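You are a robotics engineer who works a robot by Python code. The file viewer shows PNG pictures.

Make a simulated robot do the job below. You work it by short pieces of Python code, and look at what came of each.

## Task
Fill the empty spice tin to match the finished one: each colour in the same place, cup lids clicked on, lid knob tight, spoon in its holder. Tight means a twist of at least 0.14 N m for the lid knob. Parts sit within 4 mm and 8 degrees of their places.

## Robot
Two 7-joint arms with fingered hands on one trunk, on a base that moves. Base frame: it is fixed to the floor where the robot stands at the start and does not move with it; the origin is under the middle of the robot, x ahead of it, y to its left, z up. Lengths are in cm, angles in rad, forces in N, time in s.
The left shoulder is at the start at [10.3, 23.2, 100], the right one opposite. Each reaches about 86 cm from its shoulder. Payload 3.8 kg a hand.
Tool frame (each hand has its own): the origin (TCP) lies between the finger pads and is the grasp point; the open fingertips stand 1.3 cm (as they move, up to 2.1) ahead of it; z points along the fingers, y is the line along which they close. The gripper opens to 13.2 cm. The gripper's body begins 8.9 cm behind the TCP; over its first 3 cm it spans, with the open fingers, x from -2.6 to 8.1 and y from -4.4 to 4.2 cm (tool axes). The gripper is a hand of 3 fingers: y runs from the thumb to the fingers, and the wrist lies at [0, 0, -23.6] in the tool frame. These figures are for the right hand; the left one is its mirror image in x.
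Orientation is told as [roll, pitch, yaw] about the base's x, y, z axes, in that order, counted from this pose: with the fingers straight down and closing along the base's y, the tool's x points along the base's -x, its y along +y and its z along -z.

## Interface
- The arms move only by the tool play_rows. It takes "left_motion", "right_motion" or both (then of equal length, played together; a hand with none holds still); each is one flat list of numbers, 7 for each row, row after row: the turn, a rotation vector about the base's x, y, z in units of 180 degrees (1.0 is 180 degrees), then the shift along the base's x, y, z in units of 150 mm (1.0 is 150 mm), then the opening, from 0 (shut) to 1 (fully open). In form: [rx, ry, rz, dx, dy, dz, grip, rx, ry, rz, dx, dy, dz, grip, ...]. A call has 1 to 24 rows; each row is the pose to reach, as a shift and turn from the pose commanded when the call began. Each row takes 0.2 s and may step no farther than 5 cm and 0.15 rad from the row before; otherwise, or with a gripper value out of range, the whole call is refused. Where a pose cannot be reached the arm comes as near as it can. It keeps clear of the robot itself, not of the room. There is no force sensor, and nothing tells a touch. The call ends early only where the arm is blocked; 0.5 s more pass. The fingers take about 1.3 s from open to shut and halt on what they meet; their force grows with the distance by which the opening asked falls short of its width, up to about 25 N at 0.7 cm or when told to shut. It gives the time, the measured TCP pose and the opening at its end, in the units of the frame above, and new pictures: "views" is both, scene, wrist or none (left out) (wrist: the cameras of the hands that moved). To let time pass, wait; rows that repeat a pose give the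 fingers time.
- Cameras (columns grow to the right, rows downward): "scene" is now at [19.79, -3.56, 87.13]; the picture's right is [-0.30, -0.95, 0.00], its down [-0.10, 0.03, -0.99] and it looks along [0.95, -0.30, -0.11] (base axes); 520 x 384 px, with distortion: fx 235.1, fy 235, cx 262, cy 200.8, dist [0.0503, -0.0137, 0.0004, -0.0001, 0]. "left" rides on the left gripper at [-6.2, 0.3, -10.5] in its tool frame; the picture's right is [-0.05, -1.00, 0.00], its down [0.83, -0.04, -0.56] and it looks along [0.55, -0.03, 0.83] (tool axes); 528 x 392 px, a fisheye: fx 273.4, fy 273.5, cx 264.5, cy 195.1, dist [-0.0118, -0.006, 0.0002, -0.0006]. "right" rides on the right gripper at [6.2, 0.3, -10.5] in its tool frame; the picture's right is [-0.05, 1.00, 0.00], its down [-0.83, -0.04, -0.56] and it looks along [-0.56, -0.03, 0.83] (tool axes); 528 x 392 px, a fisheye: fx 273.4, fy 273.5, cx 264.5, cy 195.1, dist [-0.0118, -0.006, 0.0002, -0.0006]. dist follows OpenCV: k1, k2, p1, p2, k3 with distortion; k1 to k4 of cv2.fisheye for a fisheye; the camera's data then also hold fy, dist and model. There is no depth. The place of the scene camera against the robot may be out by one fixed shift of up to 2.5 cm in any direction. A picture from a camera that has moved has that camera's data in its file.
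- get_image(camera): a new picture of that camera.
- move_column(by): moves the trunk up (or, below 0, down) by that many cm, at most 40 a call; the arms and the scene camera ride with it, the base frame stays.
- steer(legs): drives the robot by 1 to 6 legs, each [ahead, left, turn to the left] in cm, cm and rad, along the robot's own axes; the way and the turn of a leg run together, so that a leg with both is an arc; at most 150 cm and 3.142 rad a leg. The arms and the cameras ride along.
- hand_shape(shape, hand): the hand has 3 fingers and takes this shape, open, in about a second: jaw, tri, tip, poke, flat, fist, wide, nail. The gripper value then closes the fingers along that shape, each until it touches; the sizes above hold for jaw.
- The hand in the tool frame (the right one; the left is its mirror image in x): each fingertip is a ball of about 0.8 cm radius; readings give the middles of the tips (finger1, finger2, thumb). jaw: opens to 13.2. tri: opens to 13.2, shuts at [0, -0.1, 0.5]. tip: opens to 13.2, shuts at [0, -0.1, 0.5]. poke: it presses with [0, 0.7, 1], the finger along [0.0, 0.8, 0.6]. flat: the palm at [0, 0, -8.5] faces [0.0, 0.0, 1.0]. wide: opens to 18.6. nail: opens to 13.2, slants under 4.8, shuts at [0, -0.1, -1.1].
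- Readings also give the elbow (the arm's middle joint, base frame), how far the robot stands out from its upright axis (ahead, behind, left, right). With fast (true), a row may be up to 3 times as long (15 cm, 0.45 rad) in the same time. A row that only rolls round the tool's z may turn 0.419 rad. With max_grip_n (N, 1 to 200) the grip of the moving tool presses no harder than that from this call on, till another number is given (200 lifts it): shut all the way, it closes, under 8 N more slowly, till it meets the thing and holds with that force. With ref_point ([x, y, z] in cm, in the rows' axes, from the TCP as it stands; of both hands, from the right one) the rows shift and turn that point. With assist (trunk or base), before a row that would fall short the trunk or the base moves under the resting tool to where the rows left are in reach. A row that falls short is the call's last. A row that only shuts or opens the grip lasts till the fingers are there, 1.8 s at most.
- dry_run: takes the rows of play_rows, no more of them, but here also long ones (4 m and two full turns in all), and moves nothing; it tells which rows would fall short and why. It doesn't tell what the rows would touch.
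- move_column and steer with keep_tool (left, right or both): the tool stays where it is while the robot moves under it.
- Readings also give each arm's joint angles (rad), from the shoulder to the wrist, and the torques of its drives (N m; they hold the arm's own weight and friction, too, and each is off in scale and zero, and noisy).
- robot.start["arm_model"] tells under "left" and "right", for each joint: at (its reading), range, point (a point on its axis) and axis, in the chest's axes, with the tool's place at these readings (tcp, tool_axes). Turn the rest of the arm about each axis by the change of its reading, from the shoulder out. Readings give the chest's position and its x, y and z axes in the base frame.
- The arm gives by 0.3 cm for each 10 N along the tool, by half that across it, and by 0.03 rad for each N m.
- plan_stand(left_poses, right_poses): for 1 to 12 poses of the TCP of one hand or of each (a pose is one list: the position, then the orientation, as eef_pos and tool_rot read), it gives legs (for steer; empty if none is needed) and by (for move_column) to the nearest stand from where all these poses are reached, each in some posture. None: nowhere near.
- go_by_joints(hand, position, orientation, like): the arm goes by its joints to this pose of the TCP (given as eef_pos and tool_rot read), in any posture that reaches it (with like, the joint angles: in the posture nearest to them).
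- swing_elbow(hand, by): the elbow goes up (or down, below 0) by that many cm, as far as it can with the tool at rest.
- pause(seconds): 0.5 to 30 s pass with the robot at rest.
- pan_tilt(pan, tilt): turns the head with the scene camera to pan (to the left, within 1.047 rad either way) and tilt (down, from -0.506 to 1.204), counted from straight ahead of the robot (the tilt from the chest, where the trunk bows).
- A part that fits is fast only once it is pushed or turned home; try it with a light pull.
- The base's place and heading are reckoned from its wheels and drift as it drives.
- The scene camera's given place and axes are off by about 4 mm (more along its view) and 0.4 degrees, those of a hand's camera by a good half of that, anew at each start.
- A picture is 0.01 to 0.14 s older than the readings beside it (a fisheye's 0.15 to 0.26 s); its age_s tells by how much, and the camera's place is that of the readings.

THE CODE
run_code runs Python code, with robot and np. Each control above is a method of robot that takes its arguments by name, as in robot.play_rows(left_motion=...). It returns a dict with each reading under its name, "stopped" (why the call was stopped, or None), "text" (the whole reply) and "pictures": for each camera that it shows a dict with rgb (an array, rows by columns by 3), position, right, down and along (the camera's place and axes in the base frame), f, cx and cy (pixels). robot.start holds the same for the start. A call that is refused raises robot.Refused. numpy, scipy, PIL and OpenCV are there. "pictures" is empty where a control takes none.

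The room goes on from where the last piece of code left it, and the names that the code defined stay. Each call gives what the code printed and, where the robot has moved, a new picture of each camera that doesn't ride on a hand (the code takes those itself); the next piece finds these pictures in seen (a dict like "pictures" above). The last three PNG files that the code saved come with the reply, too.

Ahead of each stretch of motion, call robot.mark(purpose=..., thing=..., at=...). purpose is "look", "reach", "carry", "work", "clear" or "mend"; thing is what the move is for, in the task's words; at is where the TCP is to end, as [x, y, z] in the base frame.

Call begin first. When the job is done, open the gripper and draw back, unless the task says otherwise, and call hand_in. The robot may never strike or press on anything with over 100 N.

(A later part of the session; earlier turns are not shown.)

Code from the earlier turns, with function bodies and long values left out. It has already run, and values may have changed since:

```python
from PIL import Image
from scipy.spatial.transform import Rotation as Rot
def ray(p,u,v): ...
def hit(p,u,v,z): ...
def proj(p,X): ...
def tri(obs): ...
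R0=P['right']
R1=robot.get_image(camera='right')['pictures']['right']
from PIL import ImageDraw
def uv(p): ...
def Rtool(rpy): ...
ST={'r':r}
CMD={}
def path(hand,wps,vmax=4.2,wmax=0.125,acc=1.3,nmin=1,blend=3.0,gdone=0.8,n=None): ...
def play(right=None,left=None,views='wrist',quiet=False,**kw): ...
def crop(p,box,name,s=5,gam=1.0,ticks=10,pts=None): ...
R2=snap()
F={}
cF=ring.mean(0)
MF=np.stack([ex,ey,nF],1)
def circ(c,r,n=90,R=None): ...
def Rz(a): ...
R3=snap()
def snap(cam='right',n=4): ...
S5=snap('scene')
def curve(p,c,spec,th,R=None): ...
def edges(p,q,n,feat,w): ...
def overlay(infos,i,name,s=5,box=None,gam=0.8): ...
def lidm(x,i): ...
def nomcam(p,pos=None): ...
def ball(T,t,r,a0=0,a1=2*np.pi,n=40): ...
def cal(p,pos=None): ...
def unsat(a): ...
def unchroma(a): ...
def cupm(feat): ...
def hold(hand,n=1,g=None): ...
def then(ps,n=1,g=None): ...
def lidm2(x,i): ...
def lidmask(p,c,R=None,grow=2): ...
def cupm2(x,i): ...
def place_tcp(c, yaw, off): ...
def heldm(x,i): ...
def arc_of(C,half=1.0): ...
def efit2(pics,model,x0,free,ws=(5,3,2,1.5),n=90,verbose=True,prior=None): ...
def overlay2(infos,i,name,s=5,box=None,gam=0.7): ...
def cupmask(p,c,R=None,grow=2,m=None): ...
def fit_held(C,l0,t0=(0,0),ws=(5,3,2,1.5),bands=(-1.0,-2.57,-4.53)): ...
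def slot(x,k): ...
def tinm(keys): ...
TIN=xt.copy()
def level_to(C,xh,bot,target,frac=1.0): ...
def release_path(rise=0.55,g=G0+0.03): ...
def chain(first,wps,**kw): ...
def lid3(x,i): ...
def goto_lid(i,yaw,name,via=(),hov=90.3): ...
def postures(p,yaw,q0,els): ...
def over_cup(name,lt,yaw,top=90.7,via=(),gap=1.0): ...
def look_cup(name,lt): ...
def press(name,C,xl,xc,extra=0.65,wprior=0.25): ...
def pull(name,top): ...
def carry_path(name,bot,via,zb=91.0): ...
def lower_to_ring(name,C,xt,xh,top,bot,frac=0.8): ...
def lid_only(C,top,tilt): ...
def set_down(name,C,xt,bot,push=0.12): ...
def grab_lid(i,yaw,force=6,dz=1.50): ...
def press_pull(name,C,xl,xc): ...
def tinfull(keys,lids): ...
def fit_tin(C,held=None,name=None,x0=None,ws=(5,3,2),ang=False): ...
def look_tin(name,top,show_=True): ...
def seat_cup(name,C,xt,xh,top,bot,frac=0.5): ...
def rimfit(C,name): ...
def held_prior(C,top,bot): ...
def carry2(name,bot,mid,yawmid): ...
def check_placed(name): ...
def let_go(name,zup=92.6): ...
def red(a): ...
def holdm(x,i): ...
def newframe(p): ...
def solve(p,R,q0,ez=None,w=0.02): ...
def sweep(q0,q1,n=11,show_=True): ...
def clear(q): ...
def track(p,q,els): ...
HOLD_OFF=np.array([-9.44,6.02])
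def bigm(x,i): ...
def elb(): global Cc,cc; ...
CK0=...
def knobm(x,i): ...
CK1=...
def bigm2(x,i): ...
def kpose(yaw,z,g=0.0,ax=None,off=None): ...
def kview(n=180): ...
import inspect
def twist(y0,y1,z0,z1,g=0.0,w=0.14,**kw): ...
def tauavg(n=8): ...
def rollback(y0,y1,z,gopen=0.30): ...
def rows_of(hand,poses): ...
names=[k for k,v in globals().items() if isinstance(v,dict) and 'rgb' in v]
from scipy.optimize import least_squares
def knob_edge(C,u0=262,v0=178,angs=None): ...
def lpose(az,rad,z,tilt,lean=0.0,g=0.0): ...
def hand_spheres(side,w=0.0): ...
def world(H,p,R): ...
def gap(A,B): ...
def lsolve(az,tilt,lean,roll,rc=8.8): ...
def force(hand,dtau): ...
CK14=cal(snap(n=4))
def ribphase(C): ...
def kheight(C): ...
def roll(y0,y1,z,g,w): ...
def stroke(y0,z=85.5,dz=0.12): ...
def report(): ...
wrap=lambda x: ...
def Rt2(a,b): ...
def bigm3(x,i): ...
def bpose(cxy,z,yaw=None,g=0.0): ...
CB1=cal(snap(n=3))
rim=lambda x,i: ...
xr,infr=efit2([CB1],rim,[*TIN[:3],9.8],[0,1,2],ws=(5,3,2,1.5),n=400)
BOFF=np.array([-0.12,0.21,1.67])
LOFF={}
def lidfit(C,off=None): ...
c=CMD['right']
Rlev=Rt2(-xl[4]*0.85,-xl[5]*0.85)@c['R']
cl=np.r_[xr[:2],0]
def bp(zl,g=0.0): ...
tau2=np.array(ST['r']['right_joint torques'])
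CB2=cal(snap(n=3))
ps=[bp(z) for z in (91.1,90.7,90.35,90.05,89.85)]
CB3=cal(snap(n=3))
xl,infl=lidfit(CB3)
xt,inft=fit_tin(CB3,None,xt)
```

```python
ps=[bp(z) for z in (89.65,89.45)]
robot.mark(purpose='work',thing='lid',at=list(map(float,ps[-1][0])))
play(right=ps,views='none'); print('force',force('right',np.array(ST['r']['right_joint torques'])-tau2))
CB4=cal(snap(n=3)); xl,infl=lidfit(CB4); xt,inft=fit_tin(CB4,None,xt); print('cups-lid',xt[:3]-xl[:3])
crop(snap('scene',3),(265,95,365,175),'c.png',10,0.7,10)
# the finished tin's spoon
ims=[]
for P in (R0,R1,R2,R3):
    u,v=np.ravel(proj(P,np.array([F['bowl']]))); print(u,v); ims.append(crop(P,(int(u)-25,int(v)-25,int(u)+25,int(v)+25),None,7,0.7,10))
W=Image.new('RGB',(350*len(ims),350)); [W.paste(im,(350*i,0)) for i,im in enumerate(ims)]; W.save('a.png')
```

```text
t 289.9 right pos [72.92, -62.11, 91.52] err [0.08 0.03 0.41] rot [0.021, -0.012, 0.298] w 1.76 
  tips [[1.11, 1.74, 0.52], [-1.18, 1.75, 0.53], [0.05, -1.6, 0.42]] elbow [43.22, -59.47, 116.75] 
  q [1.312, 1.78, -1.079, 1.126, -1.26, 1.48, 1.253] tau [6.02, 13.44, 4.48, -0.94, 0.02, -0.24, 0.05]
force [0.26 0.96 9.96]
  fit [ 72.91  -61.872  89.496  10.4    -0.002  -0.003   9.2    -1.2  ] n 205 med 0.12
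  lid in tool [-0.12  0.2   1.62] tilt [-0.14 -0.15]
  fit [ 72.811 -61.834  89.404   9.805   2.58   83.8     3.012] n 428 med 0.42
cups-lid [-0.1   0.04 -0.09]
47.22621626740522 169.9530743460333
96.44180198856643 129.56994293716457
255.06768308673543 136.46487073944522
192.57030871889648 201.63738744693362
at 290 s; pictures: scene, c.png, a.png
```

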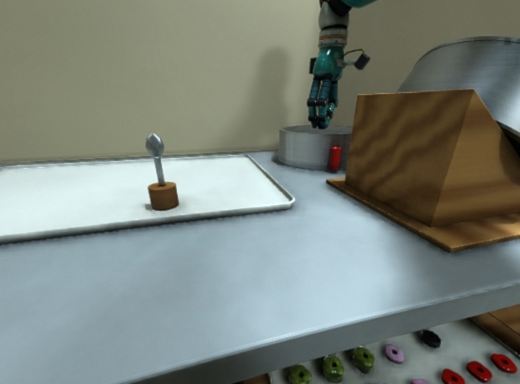

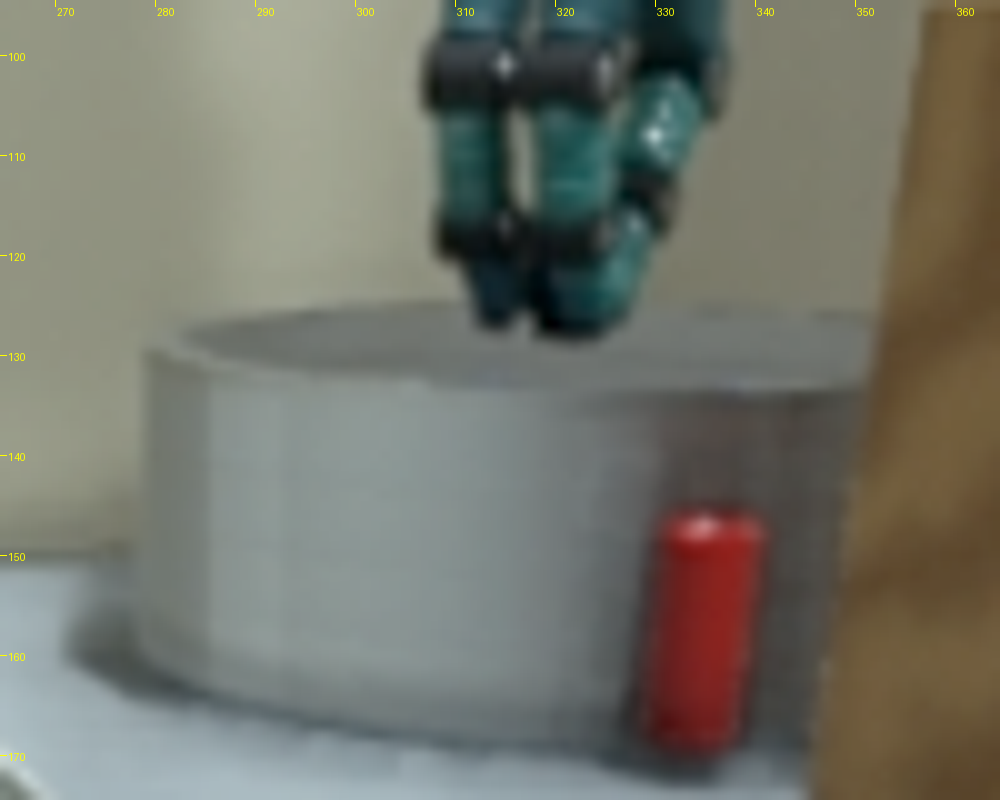

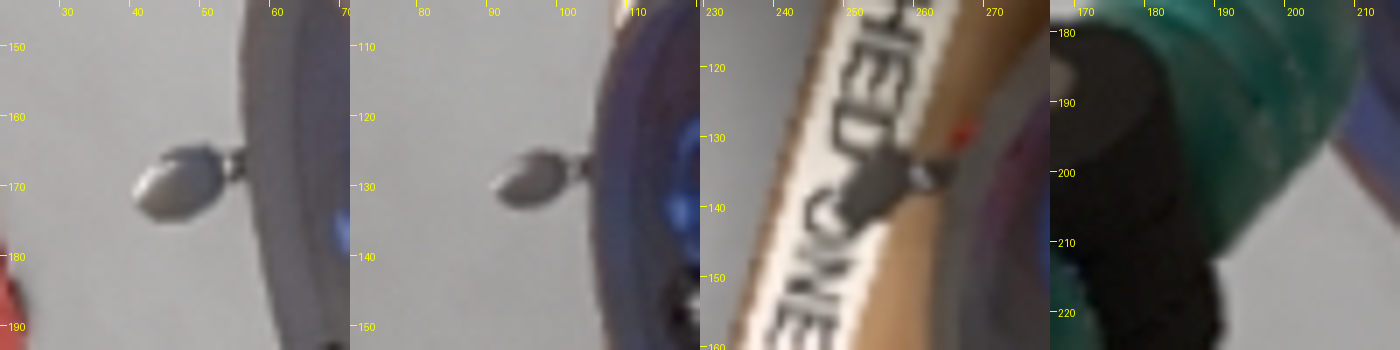

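```python
SPB=np.array([64.85,-22.2,91.1]); SN2=snap('scene',8)
cands=[]
for k in names+['SN2','LK','LKa','CB0','CB1','CK12','CK13','CK14','CK15','CK10','CK11']:
    P=globals()[k]
    if k in ('T0','T2','T3','T4','T6','N','Tk','C','S','C_'): continue
    try: u,v=np.ravel(proj(P,np.array([SPB])))
    except Exception: continue
    d=SPB-np.array(P['position']); H_,W_=P['rgb'].shape[:2]
    if np.dot(d,P['along'])>0 and 12<u<W_-12 and 12<v<H_-12: cands.append((np.linalg.norm(d),k,u,v,np.degrees(np.arctan2(-d[1],-d[0])),np.degrees(np.arctan2(-d[2],np.hypot(d[0],d[1])))))
cands.sort(); 
for c_ in cands: print('%.1f %s %.0f %.0f az %.0f el %.0f'%c_)
sel=cands[:12]; W=Image.new('RGB',(1440,1080))
for i,(d,k,u,v,az,el) in enumerate(sel):
    h=int(np.clip(273*3.2/d,15,70)); im=crop(globals()[k],(int(u)-h,int(v)-h,int(u)+h,int(v)+h),None,4,0.7,0).resize((360,360)); ImageDraw.Draw(im).text((4,4),'%s az%.0f el%.0f'%(k,az,el),fill='red'); W.paste(im,(360*(i%4),360*(i//4)))
W.save('a.png')
```

```text
13.5 CK2 108 354 az -83 el 16
17.2 CK1 187 287 az -94 el 35
18.5 CK14 509 306 az -65 el 15
19.9 CK13 453 349 az -61 el 14
20.0 CL0 430 281 az -131 el 29
23.3 CK0 221 222 az -96 el 50
33.9 Sn 150 146 az 169 el 9
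33.9 SK9 151 149 az 169 el 10
33.9 SN2 151 147 az 169 el 9
37.8 S5 388 143 az 149 el 8
37.8 S10 388 143 az 149 el 8
37.8 S12 388 143 az 149 el 8
37.8 S6 388 143 az 149 el 8
37.9 S7 388 143 az 149 el 8
37.9 S4 340 207 az 144 el 23
37.9 S11 388 143 az 149 el 8
48.9 S0 283 155 az 158 el -5
49.1 S1 215 149 az 160 el 16
52.8 R0 319 267 az -168 el 40
53.4 R3 501 122 az -145 el 39
53.4 R3b 501 122 az -145 el 39
66.5 R1 308 208 az -168 el 52
72.4 R2 459 232 az -131 el 33
at 290 s; pictures: a.png
```

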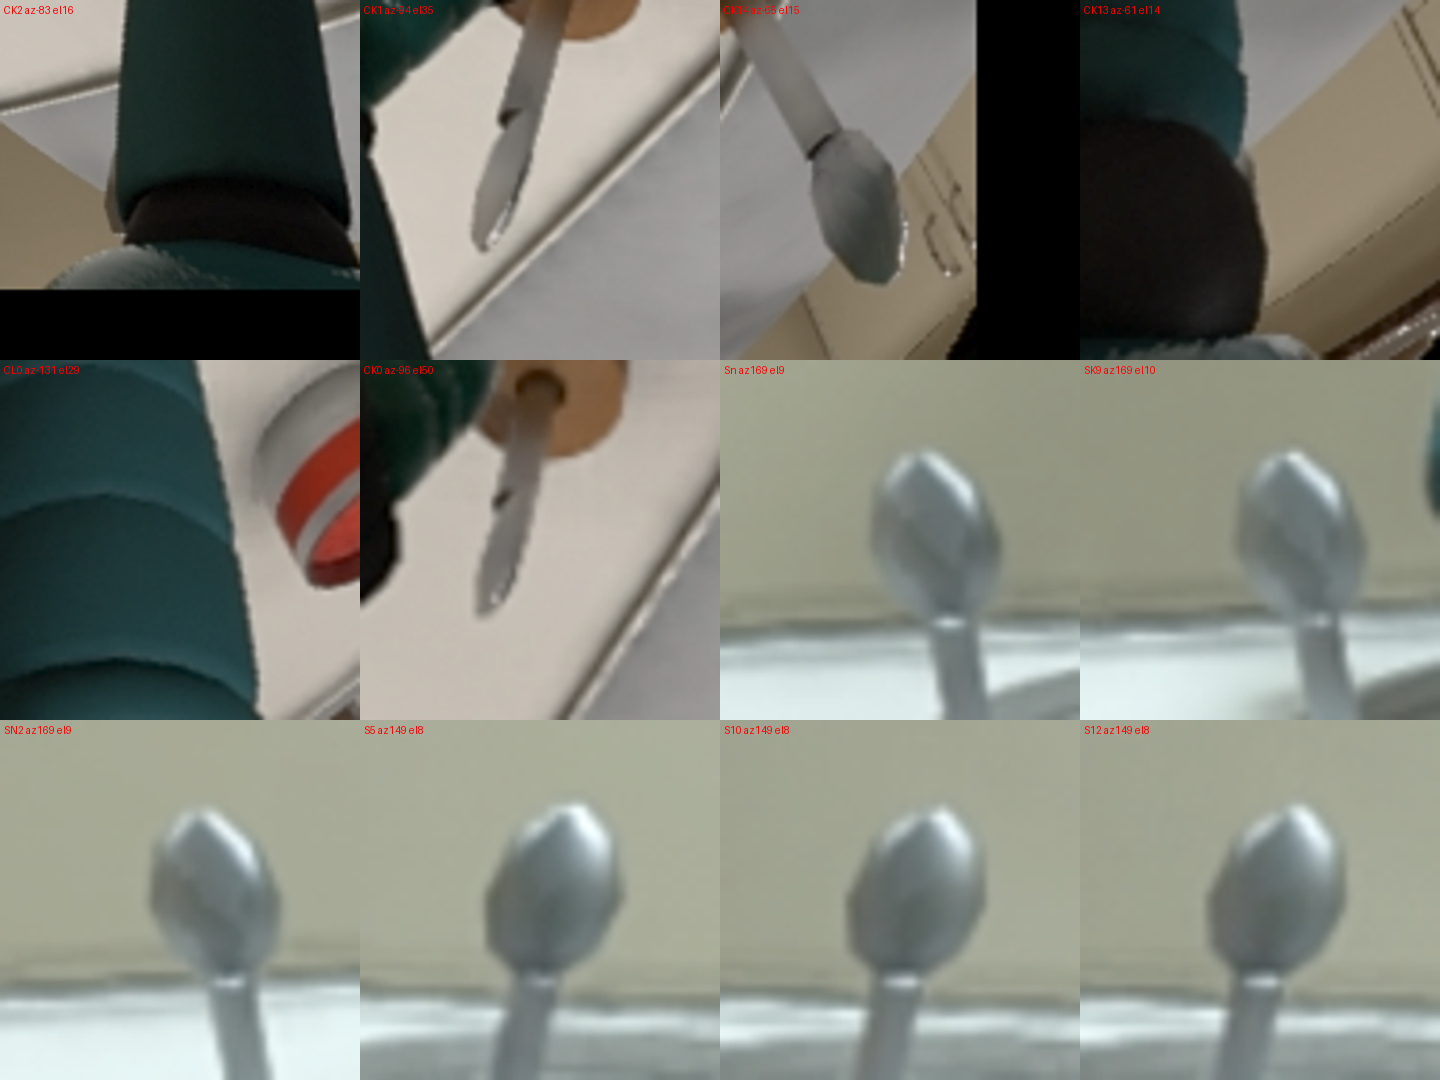

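```python
def ell_sil(P,c,A,n=60):
    # A: 3x3, columns = semi-axes vectors
    o=np.linalg.solve(A,np.array(P['position'])-c); d=np.linalg.norm(o); e=o/d
    a=np.cross(e,[0.1,0.2,1]); a/=np.linalg.norm(a); b=np.cross(e,a); th=np.linspace(0,2*np.pi,n,endpoint=False)
    U=e/d+np.sqrt(1-1/d**2)*(np.outer(np.cos(th),a)+np.outer(np.sin(th),b))
    q=proj(P,c+U@A.T); t=np.roll(q,-1,0)-np.roll(q,1,0); nn=np.c_[t[:,1],-t[:,0]]; nn/=np.linalg.norm(nn,axis=1)[:,None]
    nn*=np.sign(((q-q.mean(0))*nn).sum(1))[:,None]; return q,nn,U
def fit_bowl(pics,c0,M,phi0,ax0,free_ax=True,offs=None,ws=(3,2,1.5),prior=0.0):
    x=np.r_[phi0,ax0,np.zeros(2*len(pics)) if offs is None else np.ravel(offs)]
    def A_(x): return M@Rz(x[0])@np.diag(x[1:4])
    for w in ws:
        E=[]
        for i,P in enumerate(pics):
            q,nn,U=ell_sil(P,c0,A_(x)); q=q+x[4+2*i:6+2*i]; e,ok=edges(P,q,nn,'any',w); ok&=U[:,2]>-0.8; E.append((e,ok))
        def res(y):
            o=[]
            for i,P in enumerate(pics):
                q,nn,U=ell_sil(P,c0,A_(y)); e,ok=E[i]; o.append((((e-q-y[4+2*i:6+2*i])*nn).sum(1))[ok])
            if not free_ax: o.append((y[1:4]-ax0)*1000)
            return np.concatenate(o)
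        s=least_squares(res,x,loss='cauchy',f_scale=0.4); x=s.x
    return x,s.cost,len(s.fun),[(ell_sil(P,c0,A_(x))[0]+x[4+2*i:6+2*i],E[i][0][E[i][1]]) for i,P in enumerate(pics)]
pics=[CK0,CK1,CK14,SN2,S5]
offs=[[0,0],[0,0],[0.5,4],[2,-1.5],[2,-1]]
x,cost,n_,ov=fit_bowl(pics,SPB,np.eye(3),np.radians(172),[0.32,1.0,1.5],offs=offs,ws=(4,3,2,1.5)); print(np.degrees(x[0]),x[1:],cost,n_)
def showov(pics,ov,name):
    W=Image.new('RGB',(300*len(pics),300))
    for i,(P,(q,e)) in enumerate(zip(pics,ov)):
        u,v=q.mean(0); h=int(np.ptp(q,axis=0).max()*0.8)+3; s=max(4,300//(2*h)+1)
        W.paste(crop(P,(int(u)-h,int(v)-h,int(u)+h,int(v)+h),None,s,0.7,0,pts=[(q,'lime'),(e,'red')]).resize((300,300)),(300*i,0))
    W.save(name)
showov(pics,ov,'a.png'); AXB=x[1:4].copy(); PHI_S=x[0]
hb=MF.T@(F['bowl']-cF); print('bowl in model frame',hb,np.degrees(np.arctan2(hb[1],hb[0])),np.linalg.det(MF))
radial=np.arctan2(hb[1],hb[0])
for dphi in (0,30,60,90,120,150):
    x2,cost,n_,ov2=fit_bowl([R0,R1,R2],F['bowl'],MF,radial+np.radians(dphi),AXB,False,offs=[[0,0],[0,-0.5],[0,1]]); print(dphi,'->',np.degrees(x2[0]-radial).round(1),x2[4:],round(cost,2),n_)
    if dphi==0: showov([R0,R1,R2],ov2,'b.png')
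```

```text
161.2833301019777 [ 0.35  1.03  1.38  1.54 -5.3   1.21 -0.92 -1.23  9.67  3.97 -0.64  0.93 -0.99] 9.960540941233743 164
bowl in model frame [10.9  -0.19  3.57] -1.0068999464431723 0.9999999999999996
0 -> 0.7 [ 0.59 -0.08  0.42 -0.32 -0.36  0.79] 5.13 137
30 -> 0.7 [ 0.59 -0.08  0.42 -0.32 -0.36  0.79] 5.14 137
60 -> 53.5 [ 0.32 -0.12 -0.18 -0.34  2.32  0.42] 4.66 117
90 -> -7.1 [ 0.86  0.31  0.59 -0.18  0.07  0.72] 5.14 127
120 -> 172.6 [ 0.87  0.26  0.61 -0.17 -1.38  2.1 ] 6.77 133
150 -> 180.9 [ 0.58 -0.08  0.41 -0.32 -0.38  0.83] 5.51 140
at 290 s; pictures: a.png, b.png
```

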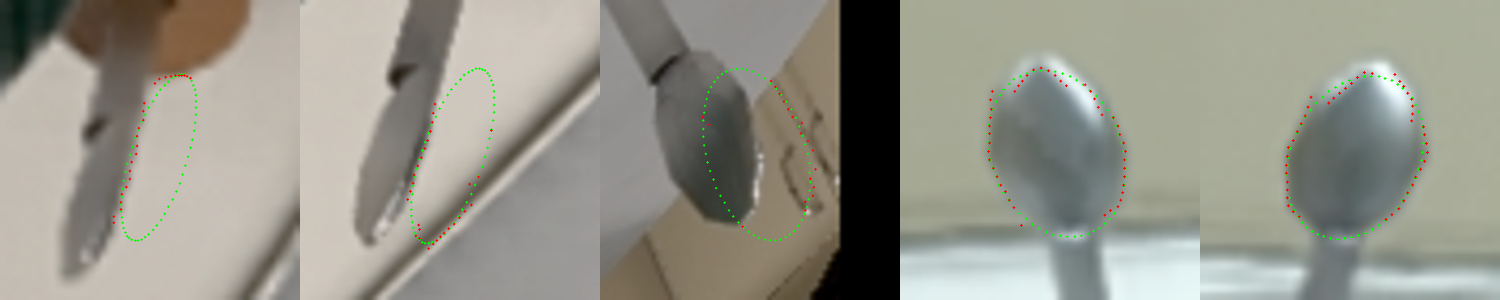

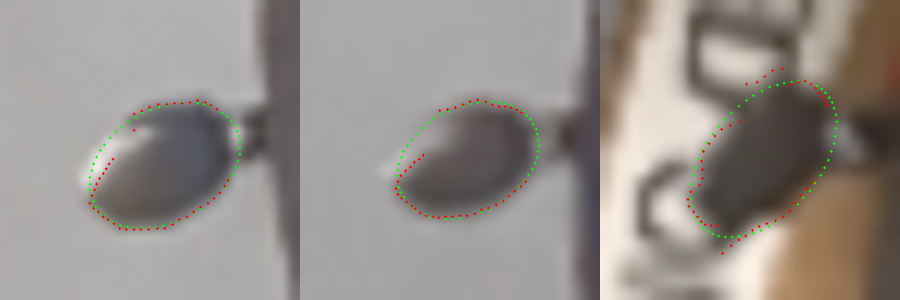

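```python
obs=[(CK1,176.7,287.8),(CK0,213.4,224.1),(CK14,497.2,313.0)]
try: print(tri(obs))
except Exception as e: print(e)
def tri2(obs):
    A=np.zeros((3,3)); b=np.zeros(3)
    for P,u,v in obs:
        d=np.ravel(ray(P,u,v)); d=d/np.linalg.norm(d); Mx=np.eye(3)-np.outer(d,d); A+=Mx; b+=Mx@np.array(P['position'])
    return np.linalg.solve(A,b)
SPB=tri2(obs); print(SPB,[np.ravel(proj(P,np.array([SPB])))-[u,v] for P,u,v in obs])
offs=[np.array([u,v])-np.ravel(proj(P,np.array([SPB]))) for P,u,v in (obs[1],obs[0],obs[2],(SN2,155.2,144.5),(S5,389,142))]
x,cost,n_,ov=fit_bowl(pics,SPB,np.eye(3),np.radians(172),[0.32,1.0,1.5],offs=offs,ws=(3,2,1.5)); print(np.degrees(x[0]),x[1:],cost,n_)
showov(pics,ov,'a.png'); AXB=x[1:4].copy(); PHI_S=x[0]
W=Image.new('RGB',(1500,700))
for i,(P,box) in enumerate(((CK0,(190,150,260,250)),(CK1,(150,190,240,320)),(CK14,(420,210,528,350)))):
    im=crop(P,box,None,int(700/(box[3]-box[1])),0.7,10); W.paste(im,(500*i,0))
W.save('b.png')
```

```text
(array([ 65.54, -21.66,  90.92]), [array([-0.4, -0.5]), array([0.1, 0.3]), array([ 0.2, -0.2])])
[ 65.54 -21.66  90.92] [array([-0.45, -0.47]), array([0.15, 0.26]), array([ 0.23, -0.16])]
159.13921988801232 [ 0.31  1.03  1.48 -0.28 -2.08 -0.93 -1.17 -1.28 -2.01  9.63 -1.15  7.64 -1.44] 10.64320317725291 230
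at 290 s; pictures: a.png, b.png
```

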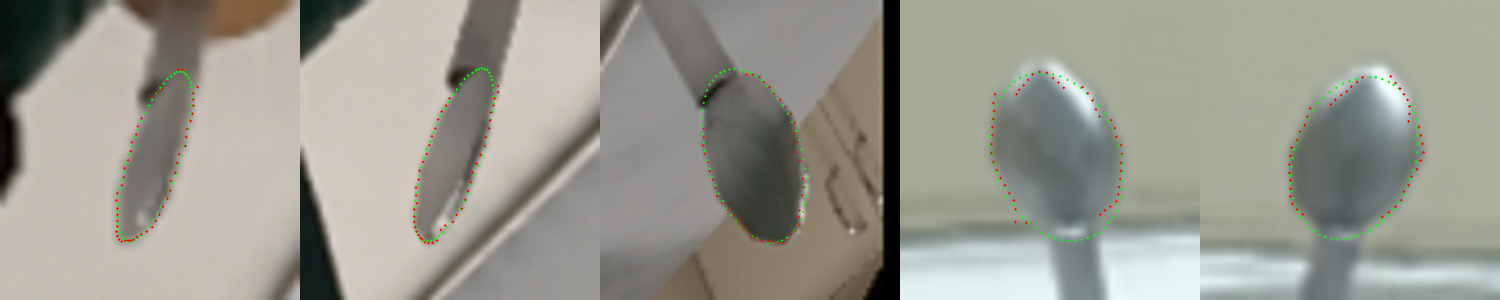

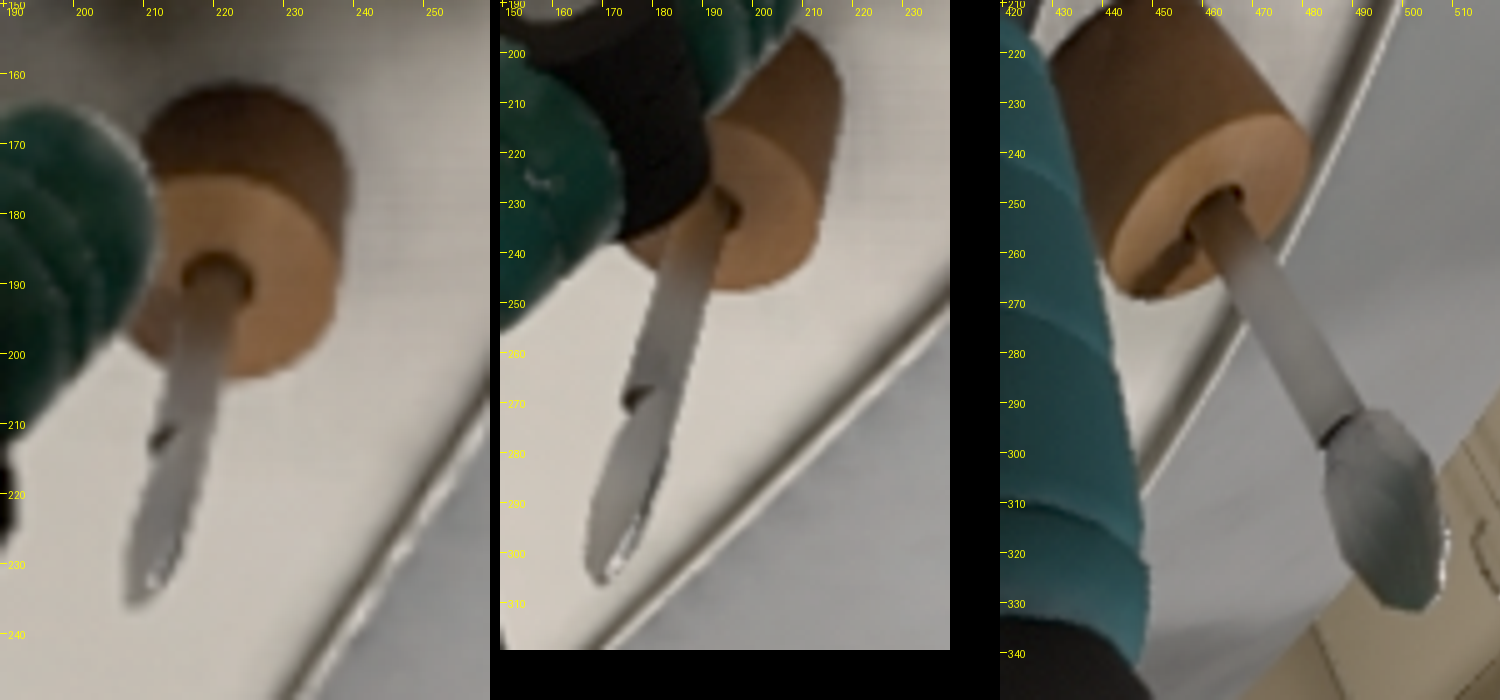

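```python
print('stand hole',tri([(CK0,220.5,189.0),(CK14,462.5,252.5)]))
SPB=np.array([65.54,-21.66,91.05]); YS=np.radians(69.5)
c=CMD['right']; p0=c['p']+[0,0,0.35]
robot.mark(purpose='clear',thing='lid',at=list(map(float,p0+[0,0,3])))
play(right=[(p0,c['R'],0.0),(p0,c['R'],0.3)],views='none',quiet=True)
ph=SPB+[0,0,5.0]
ps=path('right',[(p0+[0,0,6],None,0.3),([70.5,-45,101],[0,0,0.7],0.28),(ph+[0.3,-1.5,3.5],[0,0,YS],0.25),(ph,[0,0,YS],0.25)],blend=3.5)
print(len(ps),robot.dry_run(right_motion=rows_of('right',ps[:24]))['text'][:200])
robot.mark(purpose='reach',thing='spoon',at=list(map(float,ph)))
play(right=ps,views='none'); elb()
CS0=cal(snap(n=4)); crop(CS0,(190,70,340,230),'a.png',6,0.7,10,pts=[(ell_sil(CS0,SPB,Rz(PHI_S)@np.diag(AXB))[0],'lime')]); SS0=snap('scene',4); crop(SS0,(100,70,380,220),'b.png',4,0.7,10)
```

```text
stand hole (array([ 65.63, -21.91,  85.65]), [array([-0.3,  0.2]), array([ 0.3, -0.5])])
15 every row is in reach
right fingertips at the last pose, as now bent (base frame): [[62.6, -21.8, 95.5], [63.3, -19.5, 95.5], [68.3, -22.7, 95.6]]
t 294.6 right pos [65.54, -21.55, 95.94] err [ 0.    0.11 -0.11] rot [0.002, -0.002, 1.213] w 3.28 
  tips [[1.15, 2.47, 0.55], [-1.24, 2.4, 0.51], [0.03, -2.63, 0.42]] elbow [53.98, -48.93, 114.7] 
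  q [1.703, 1.302, -0.995, 1.887, -1.426, 1.724, 1.628] tau [13.43, 7.45, 7.6, -0.41, -0.01, -0.18, 0.05]
elbow [53.98, -48.93, 114.7] clear 13.9
at 295 s; pictures: scene, a.png, b.png
```

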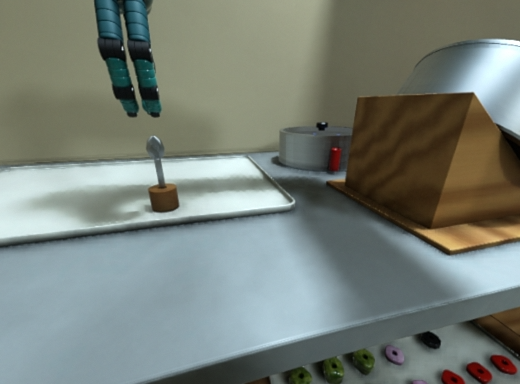

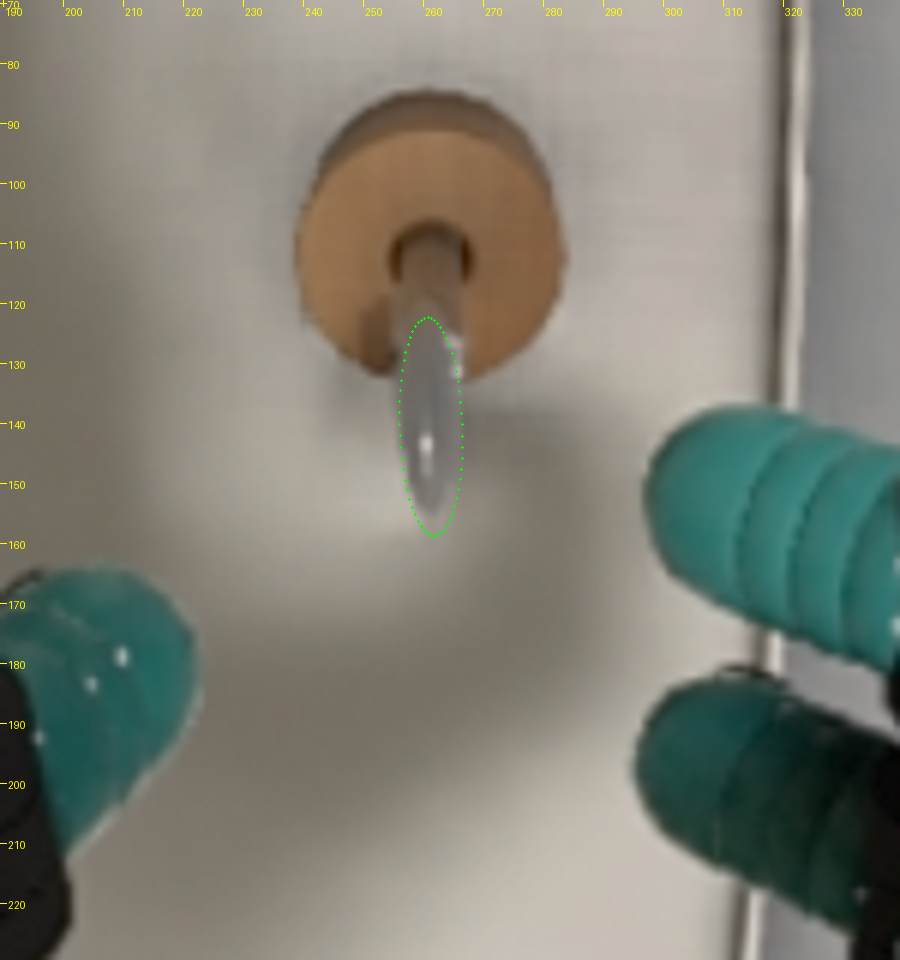

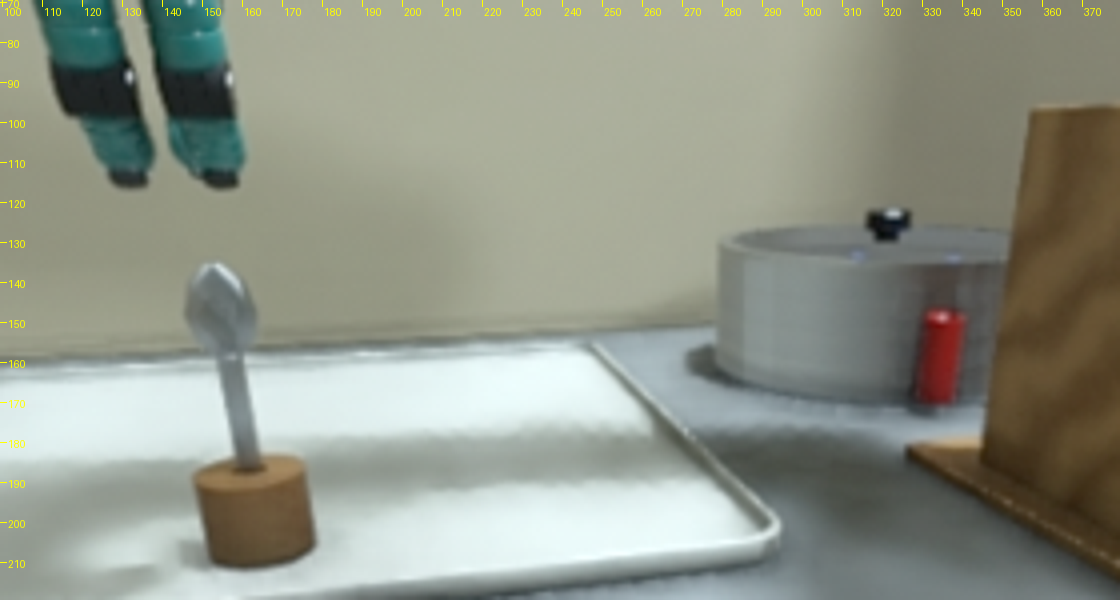

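```python
X,e=tri([(CS0,261.3,112.2),(CK0,220.5,189.0),(CK14,462.5,252.5)]); print(X,e)
xs,infs=efit2([CS0],lambda x,i:[(x[:3],None,(x[3],[0],'out','any'))],[*X[:2],85.65,1.8],[0,1,3],ws=(3,2,1.5))
print(hit(CS0,261.3,112.2,85.65))
q=ell_sil(CS0,SPB,Rz(PHI_S)@np.diag(AXB))[0]
xB=np.array([-np.cos(YS),-np.sin(YS),0]); SPB2=SPB+0.2*xB; print(SPB2,ell_sil(CS0,SPB2,Rz(PHI_S)@np.diag(AXB))[0][:,1].max())
pg=np.r_[0.6*SPB2[:2]+0.4*xs[:2],91.5]; print(pg)
robot.mark(purpose='reach',thing='spoon',at=list(map(float,pg)))
play(right=path('right',[(pg,[0,0,YS],0.16)],vmax=1.8,acc=0.9),views='none'); elb()
CS1=cal(snap(n=4)); crop(CS1,(200,100,330,230),'a.png',7,0.7,10,pts=[(ell_sil(CS1,np.r_[pg[:2],91.05],Rz(PHI_S)@np.diag(AXB))[0],'lime')]); SS1=snap('scene',4); crop(SS1,(115,110,195,215),'b.png',9,0.7,10)
```

```text
[ 65.58 -21.84  85.58] [array([-0.8,  0.3]), array([0.2, 0.5]), array([ 0.4, -0.9])]
  fit [ 65.548 -21.797  85.65    1.774] n 82 med 0.17
[ 65.5  -21.86  85.65]
[ 65.47 -21.85  91.05] 155.80941187666593
[ 65.5  -21.83  91.5 ]
t 295.9 right pos [65.7, -21.88, 91.45] err [ 0.2  -0.05 -0.05] rot [0.002, -0.002, 1.213] w 2.06 
  tips [[1.2, 1.73, 0.51], [-1.11, 1.7, 0.39], [-0.06, -1.74, 0.28]] elbow [53.93, -49.48, 112.71] 
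  q [1.616, 1.297, -1.023, 1.918, -1.499, 1.641, 1.628] tau [13.69, 7.33, 7.55, -0.32, 0.02, -0.11, 0.08]
elbow [53.93, -49.48, 112.71] clear 12.3
at 296 s; pictures: scene, a.png, b.png
```

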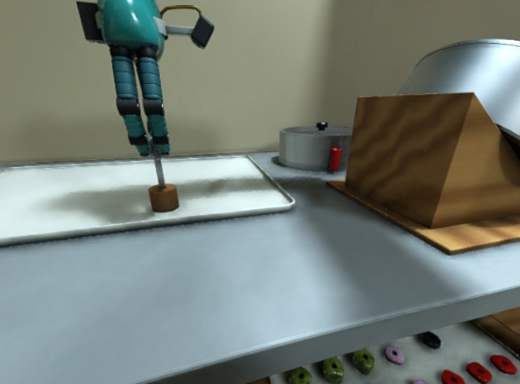

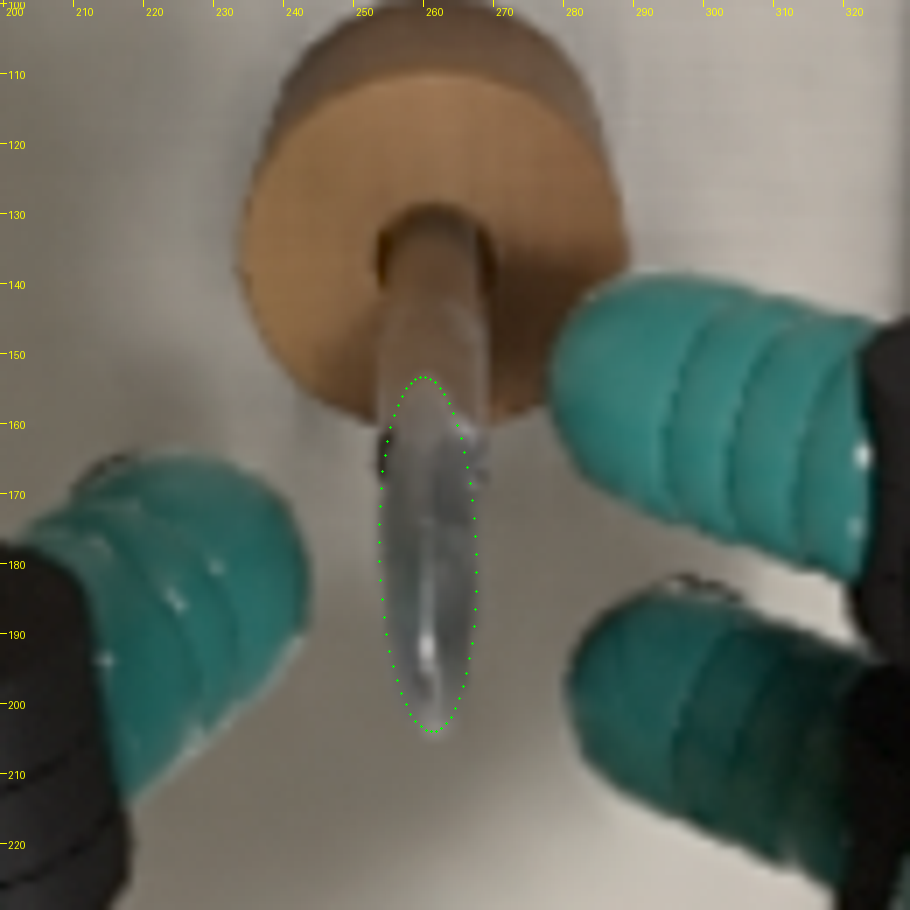

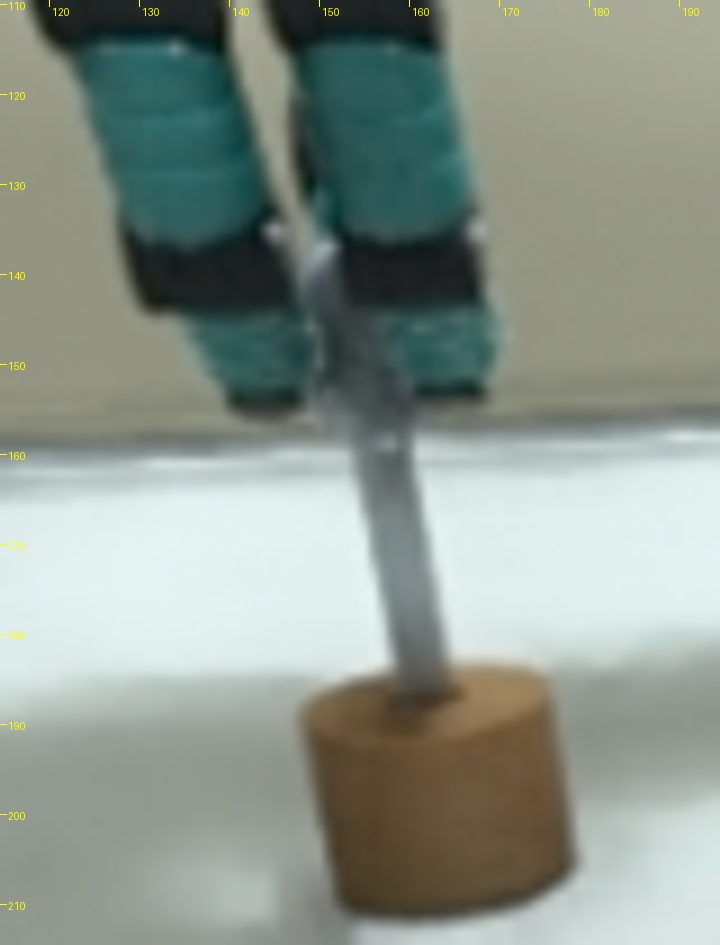

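```python
robot.mark(purpose='reach',thing='spoon',at=list(map(float,pg)))
play(right=hold('right',2,0.0),views='none',max_grip_n=6)
CS2=cal(snap(n=4)); crop(CS2,(200,100,330,230),'a.png',7,0.7,10); SS2=snap('scene',4); crop(SS2,(115,110,195,215),'b.png',9,0.7,10)
```

```text
t 297.3 right pos [65.7, -21.87, 91.46] err [ 0.2  -0.04 -0.04] rot [0.004, -0.002, 1.213] w 0.28 
  tips [[1.2, 0.91, 0.46], [-1.25, 0.89, 0.54], [0.0, -1.04, 0.42]] elbow [53.93, -49.48, 112.71] 
  q [1.616, 1.297, -1.023, 1.918, -1.499, 1.642, 1.628] tau [13.56, 7.59, 7.6, -0.15, -0.02, -0.1, 0.07]
at 297 s; pictures: scene, a.png, b.png
```

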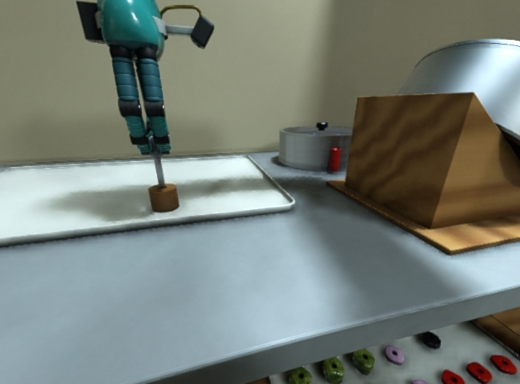

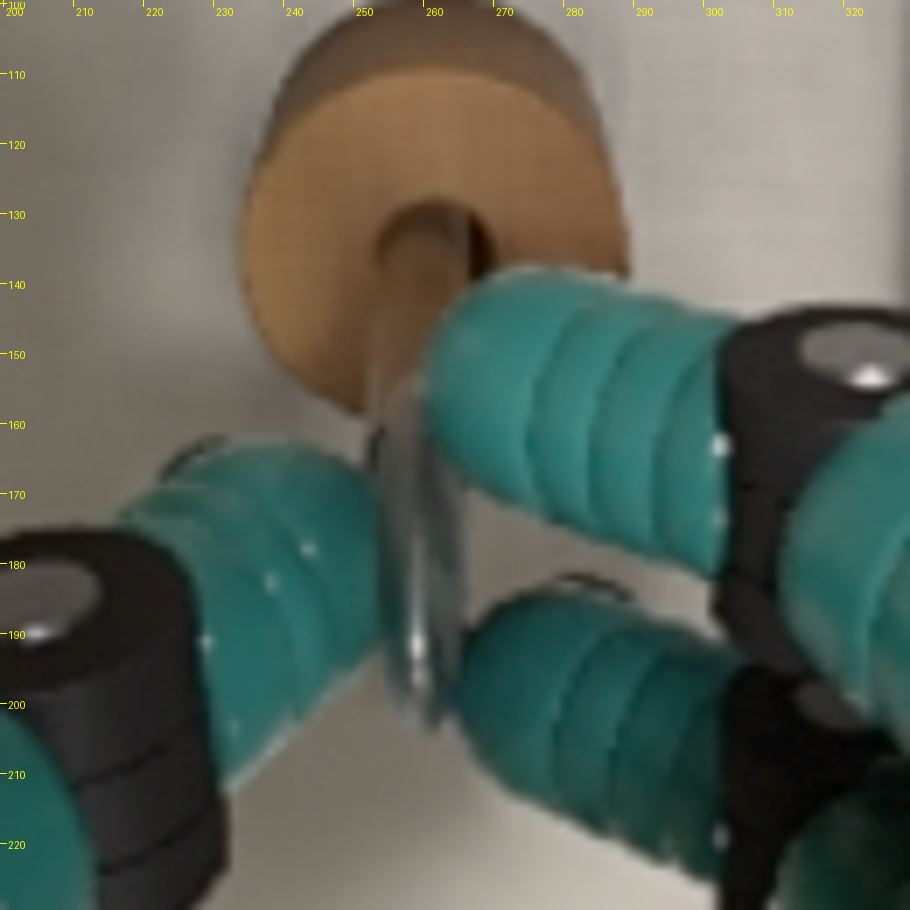

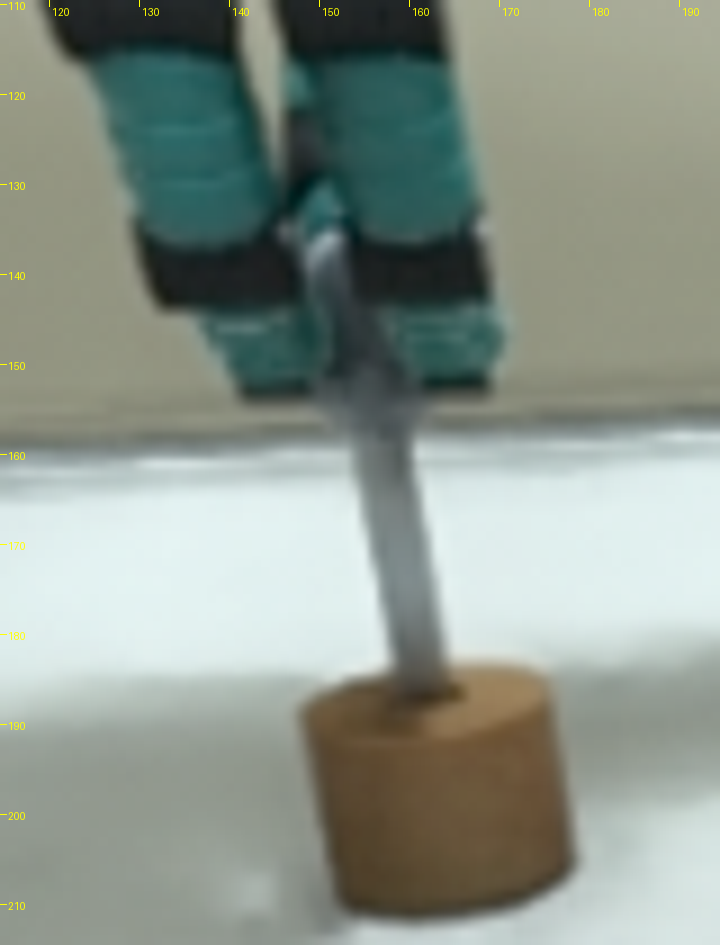

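```python
c=CMD['right']
robot.mark(purpose='carry',thing='spoon',at=list(map(float,c['p']+[0,0,5.5])))
play(right=path('right',[(c['p']+[0,0,5.5],None,0.0)],vmax=1.3,acc=0.6),views='none')
CS3=cal(snap(n=4)); crop(CS3,(200,80,330,230),'a.png',6,0.7,10); SS3=snap('scene',6); crop(SS3,(115,80,195,215),'b.png',8,0.7,10)
```

```text
t 298.9 right pos [65.45, -21.9, 96.99] err [-0.05 -0.07 -0.01] rot [0.002, -0.002, 1.213] w 0.29 
  tips [[1.2, 0.91, 0.46], [-1.25, 0.89, 0.54], [0.0, -1.04, 0.42]] elbow [54.06, -48.95, 115.1] 
  q [1.707, 1.309, -0.972, 1.888, -1.412, 1.747, 1.628] tau [14.2, 6.62, 7.47, -0.7, 0.05, -0.03, 0.05]
at 299 s; pictures: scene, a.png, b.png
```

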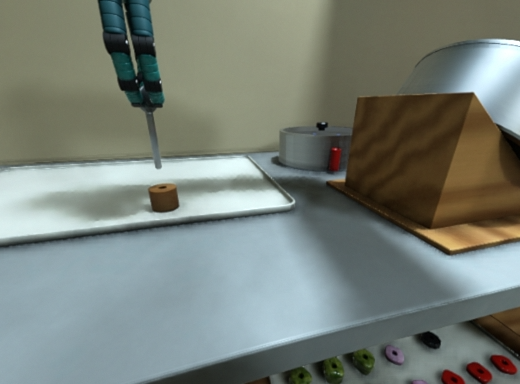

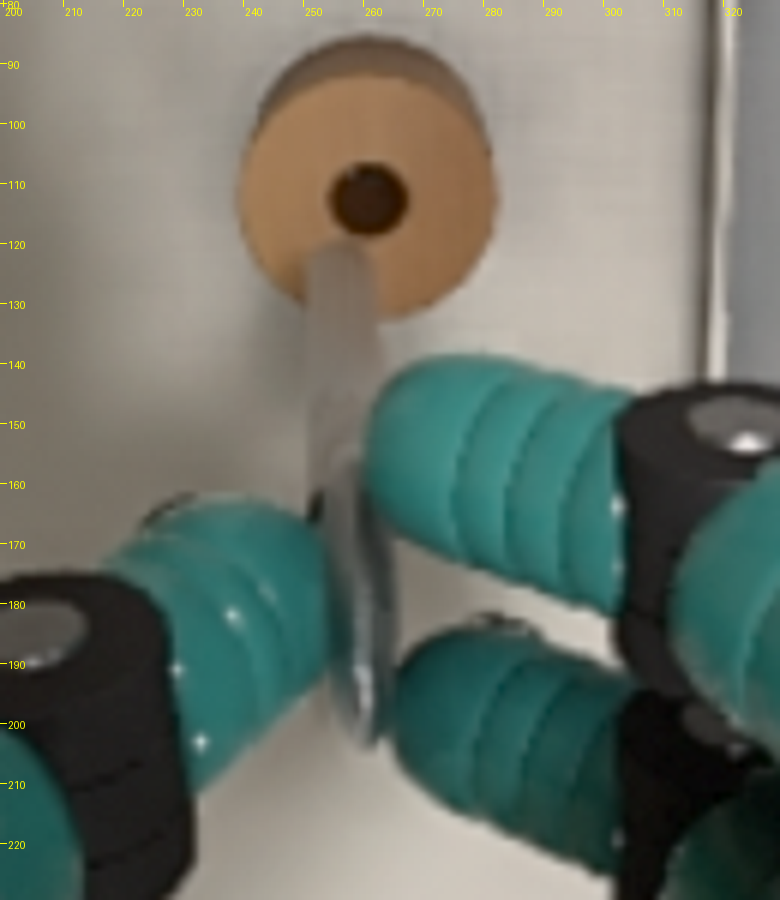

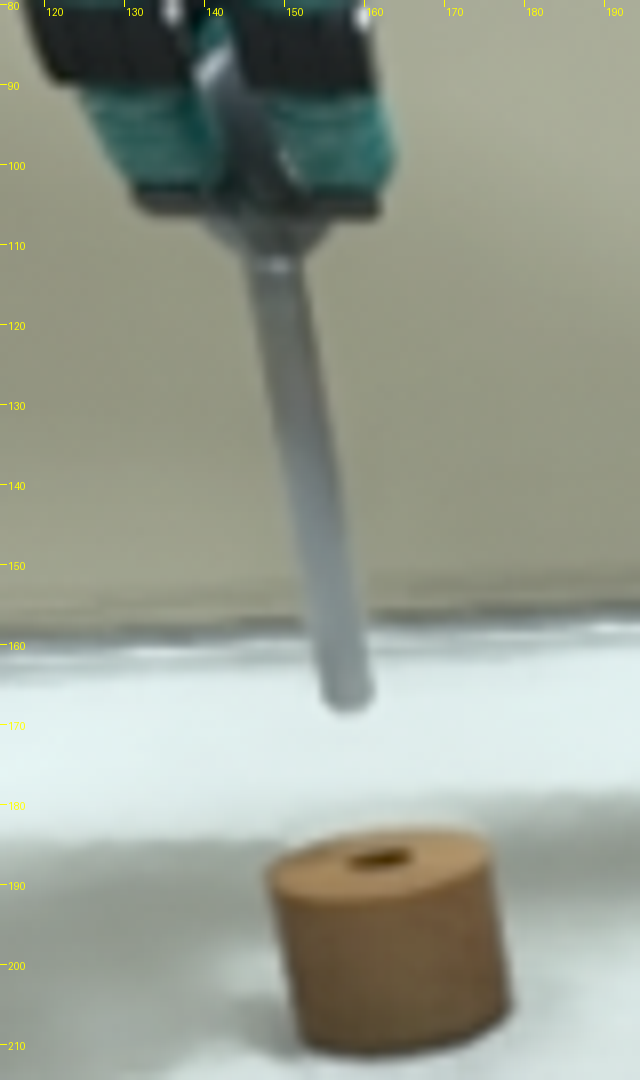

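```python
HS=hit(CS3,260.8,112.4,85.65); HS=np.ravel(HS); off=np.array([162,186.8])-np.ravel(proj(SS3,np.array([HS]))); print(HS,off)
X,e=tri([(CS3,255.8,123.8),(SS3,158-off[0],167.7-off[1])]); TIP=CS3['Rt'].T@(X-CS3['tcp']); print('tip',X,e,'in tool',TIP)
X2,e=tri([(CS3,257.8,163.0),(SS3,149-off[0],112.3-off[1])]); NECK=CS3['Rt'].T@(X2-CS3['tcp']); print('neck',X2,e,'in tool',NECK)
d=TIP-NECK; d/=np.linalg.norm(d); print('axis in tool',d)
print(HOLD_OFF,TIN,xt)
```

```text
[ 65.64 -21.75  85.65] [ 8.37 -1.68]
tip [ 66.   -21.79  88.26] [array([-0. ,  0.1]), array([0., 0.])] in tool [-0.19 -0.47  8.74]
neck [ 65.62 -21.95  95.2 ] [array([0. , 0.1]), array([0., 0.])] in tool [ 0.08 -0.16  1.8 ]
axis in tool [-0.04 -0.05  1.  ]
[-9.44  6.02] [ 72.84 -61.91  89.7    9.8    2.58  83.8    3.01] [ 72.81 -61.83  89.4    9.8    2.58  83.8    3.01]
at 299 s; pictures: none, as the robot has not moved
```

```python
HC=np.array([72.87,-61.86])+HOLD_OFF; er=HOLD_OFF/np.linalg.norm(HOLD_OFF); AZH=np.arctan2(er[1],er[0]); print(HC,np.degrees(AZH))
YH=AZH-np.pi/2
def spose(tipxyz,g=0.0,yaw=None):
    R=Rtool([0,0,YH if yaw is None else yaw]); d=TIP-NECK; d=R@d/np.linalg.norm(d); ax=np.cross(d,[0,0,-1]); R=Rot.from_rotvec(ax/np.linalg.norm(ax)*np.arcsin(np.linalg.norm(ax))).as_matrix()@R
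    return (np.array(tipxyz)-R@TIP,R,g)
p1,R1_,_=spose([*(HC+0.15*er),90.9]); c=CMD['right']
ps=path('right',[([65.3,-25,102],c['R'],0.0),(p1+[0.2,4,3],R1_,0.0),(p1,R1_,0.0)],vmax=3.6,acc=1.0,blend=3.0)
print(p1,len(ps),robot.dry_run(right_motion=rows_of('right',ps[:24]))['text'][:200])
robot.mark(purpose='carry',thing='spoon',at=list(map(float,p1)))
play(right=ps,views='none'); elb()
CS4=cal(snap(n=4)); crop(CS4,(210,70,320,210),'a.png',7,0.7,10,pts=[(proj(CS4,circ(np.r_[HC,87.55],0.95,30)),'lime')]); SS4=snap('scene',6); crop(SS4,(305,70,375,180),'b.png',9,0.7,10)
```

```text
[ 63.43 -55.84] 147.47385904034343
[ 63.32 -55.59  99.65] 14 every row is in reach
right fingertips at the last pose, as now bent (base frame): [[61.9, -56.1, 99.2], [63.2, -54.1, 99.1], [64.2, -56.1, 99.2]]
t 302.1 right pos [63.36, -55.61, 99.6] err [ 0.04 -0.02 -0.05] rot [0.045, 0.04, 1.009] w 0.29 
  tips [[1.2, 0.91, 0.46], [-1.25, 0.89, 0.54], [0.0, -1.04, 0.42]] elbow [35.23, -61.17, 122.29] 
  q [1.475, 2.077, -1.098, 1.66, -1.192, 1.616, 0.85] tau [4.91, 10.06, 7.56, -1.55, -0.11, 0.02, 0.11]
elbow [35.23, -61.17, 122.29] clear 18.9
at 302 s; pictures: scene, a.png, b.png
```

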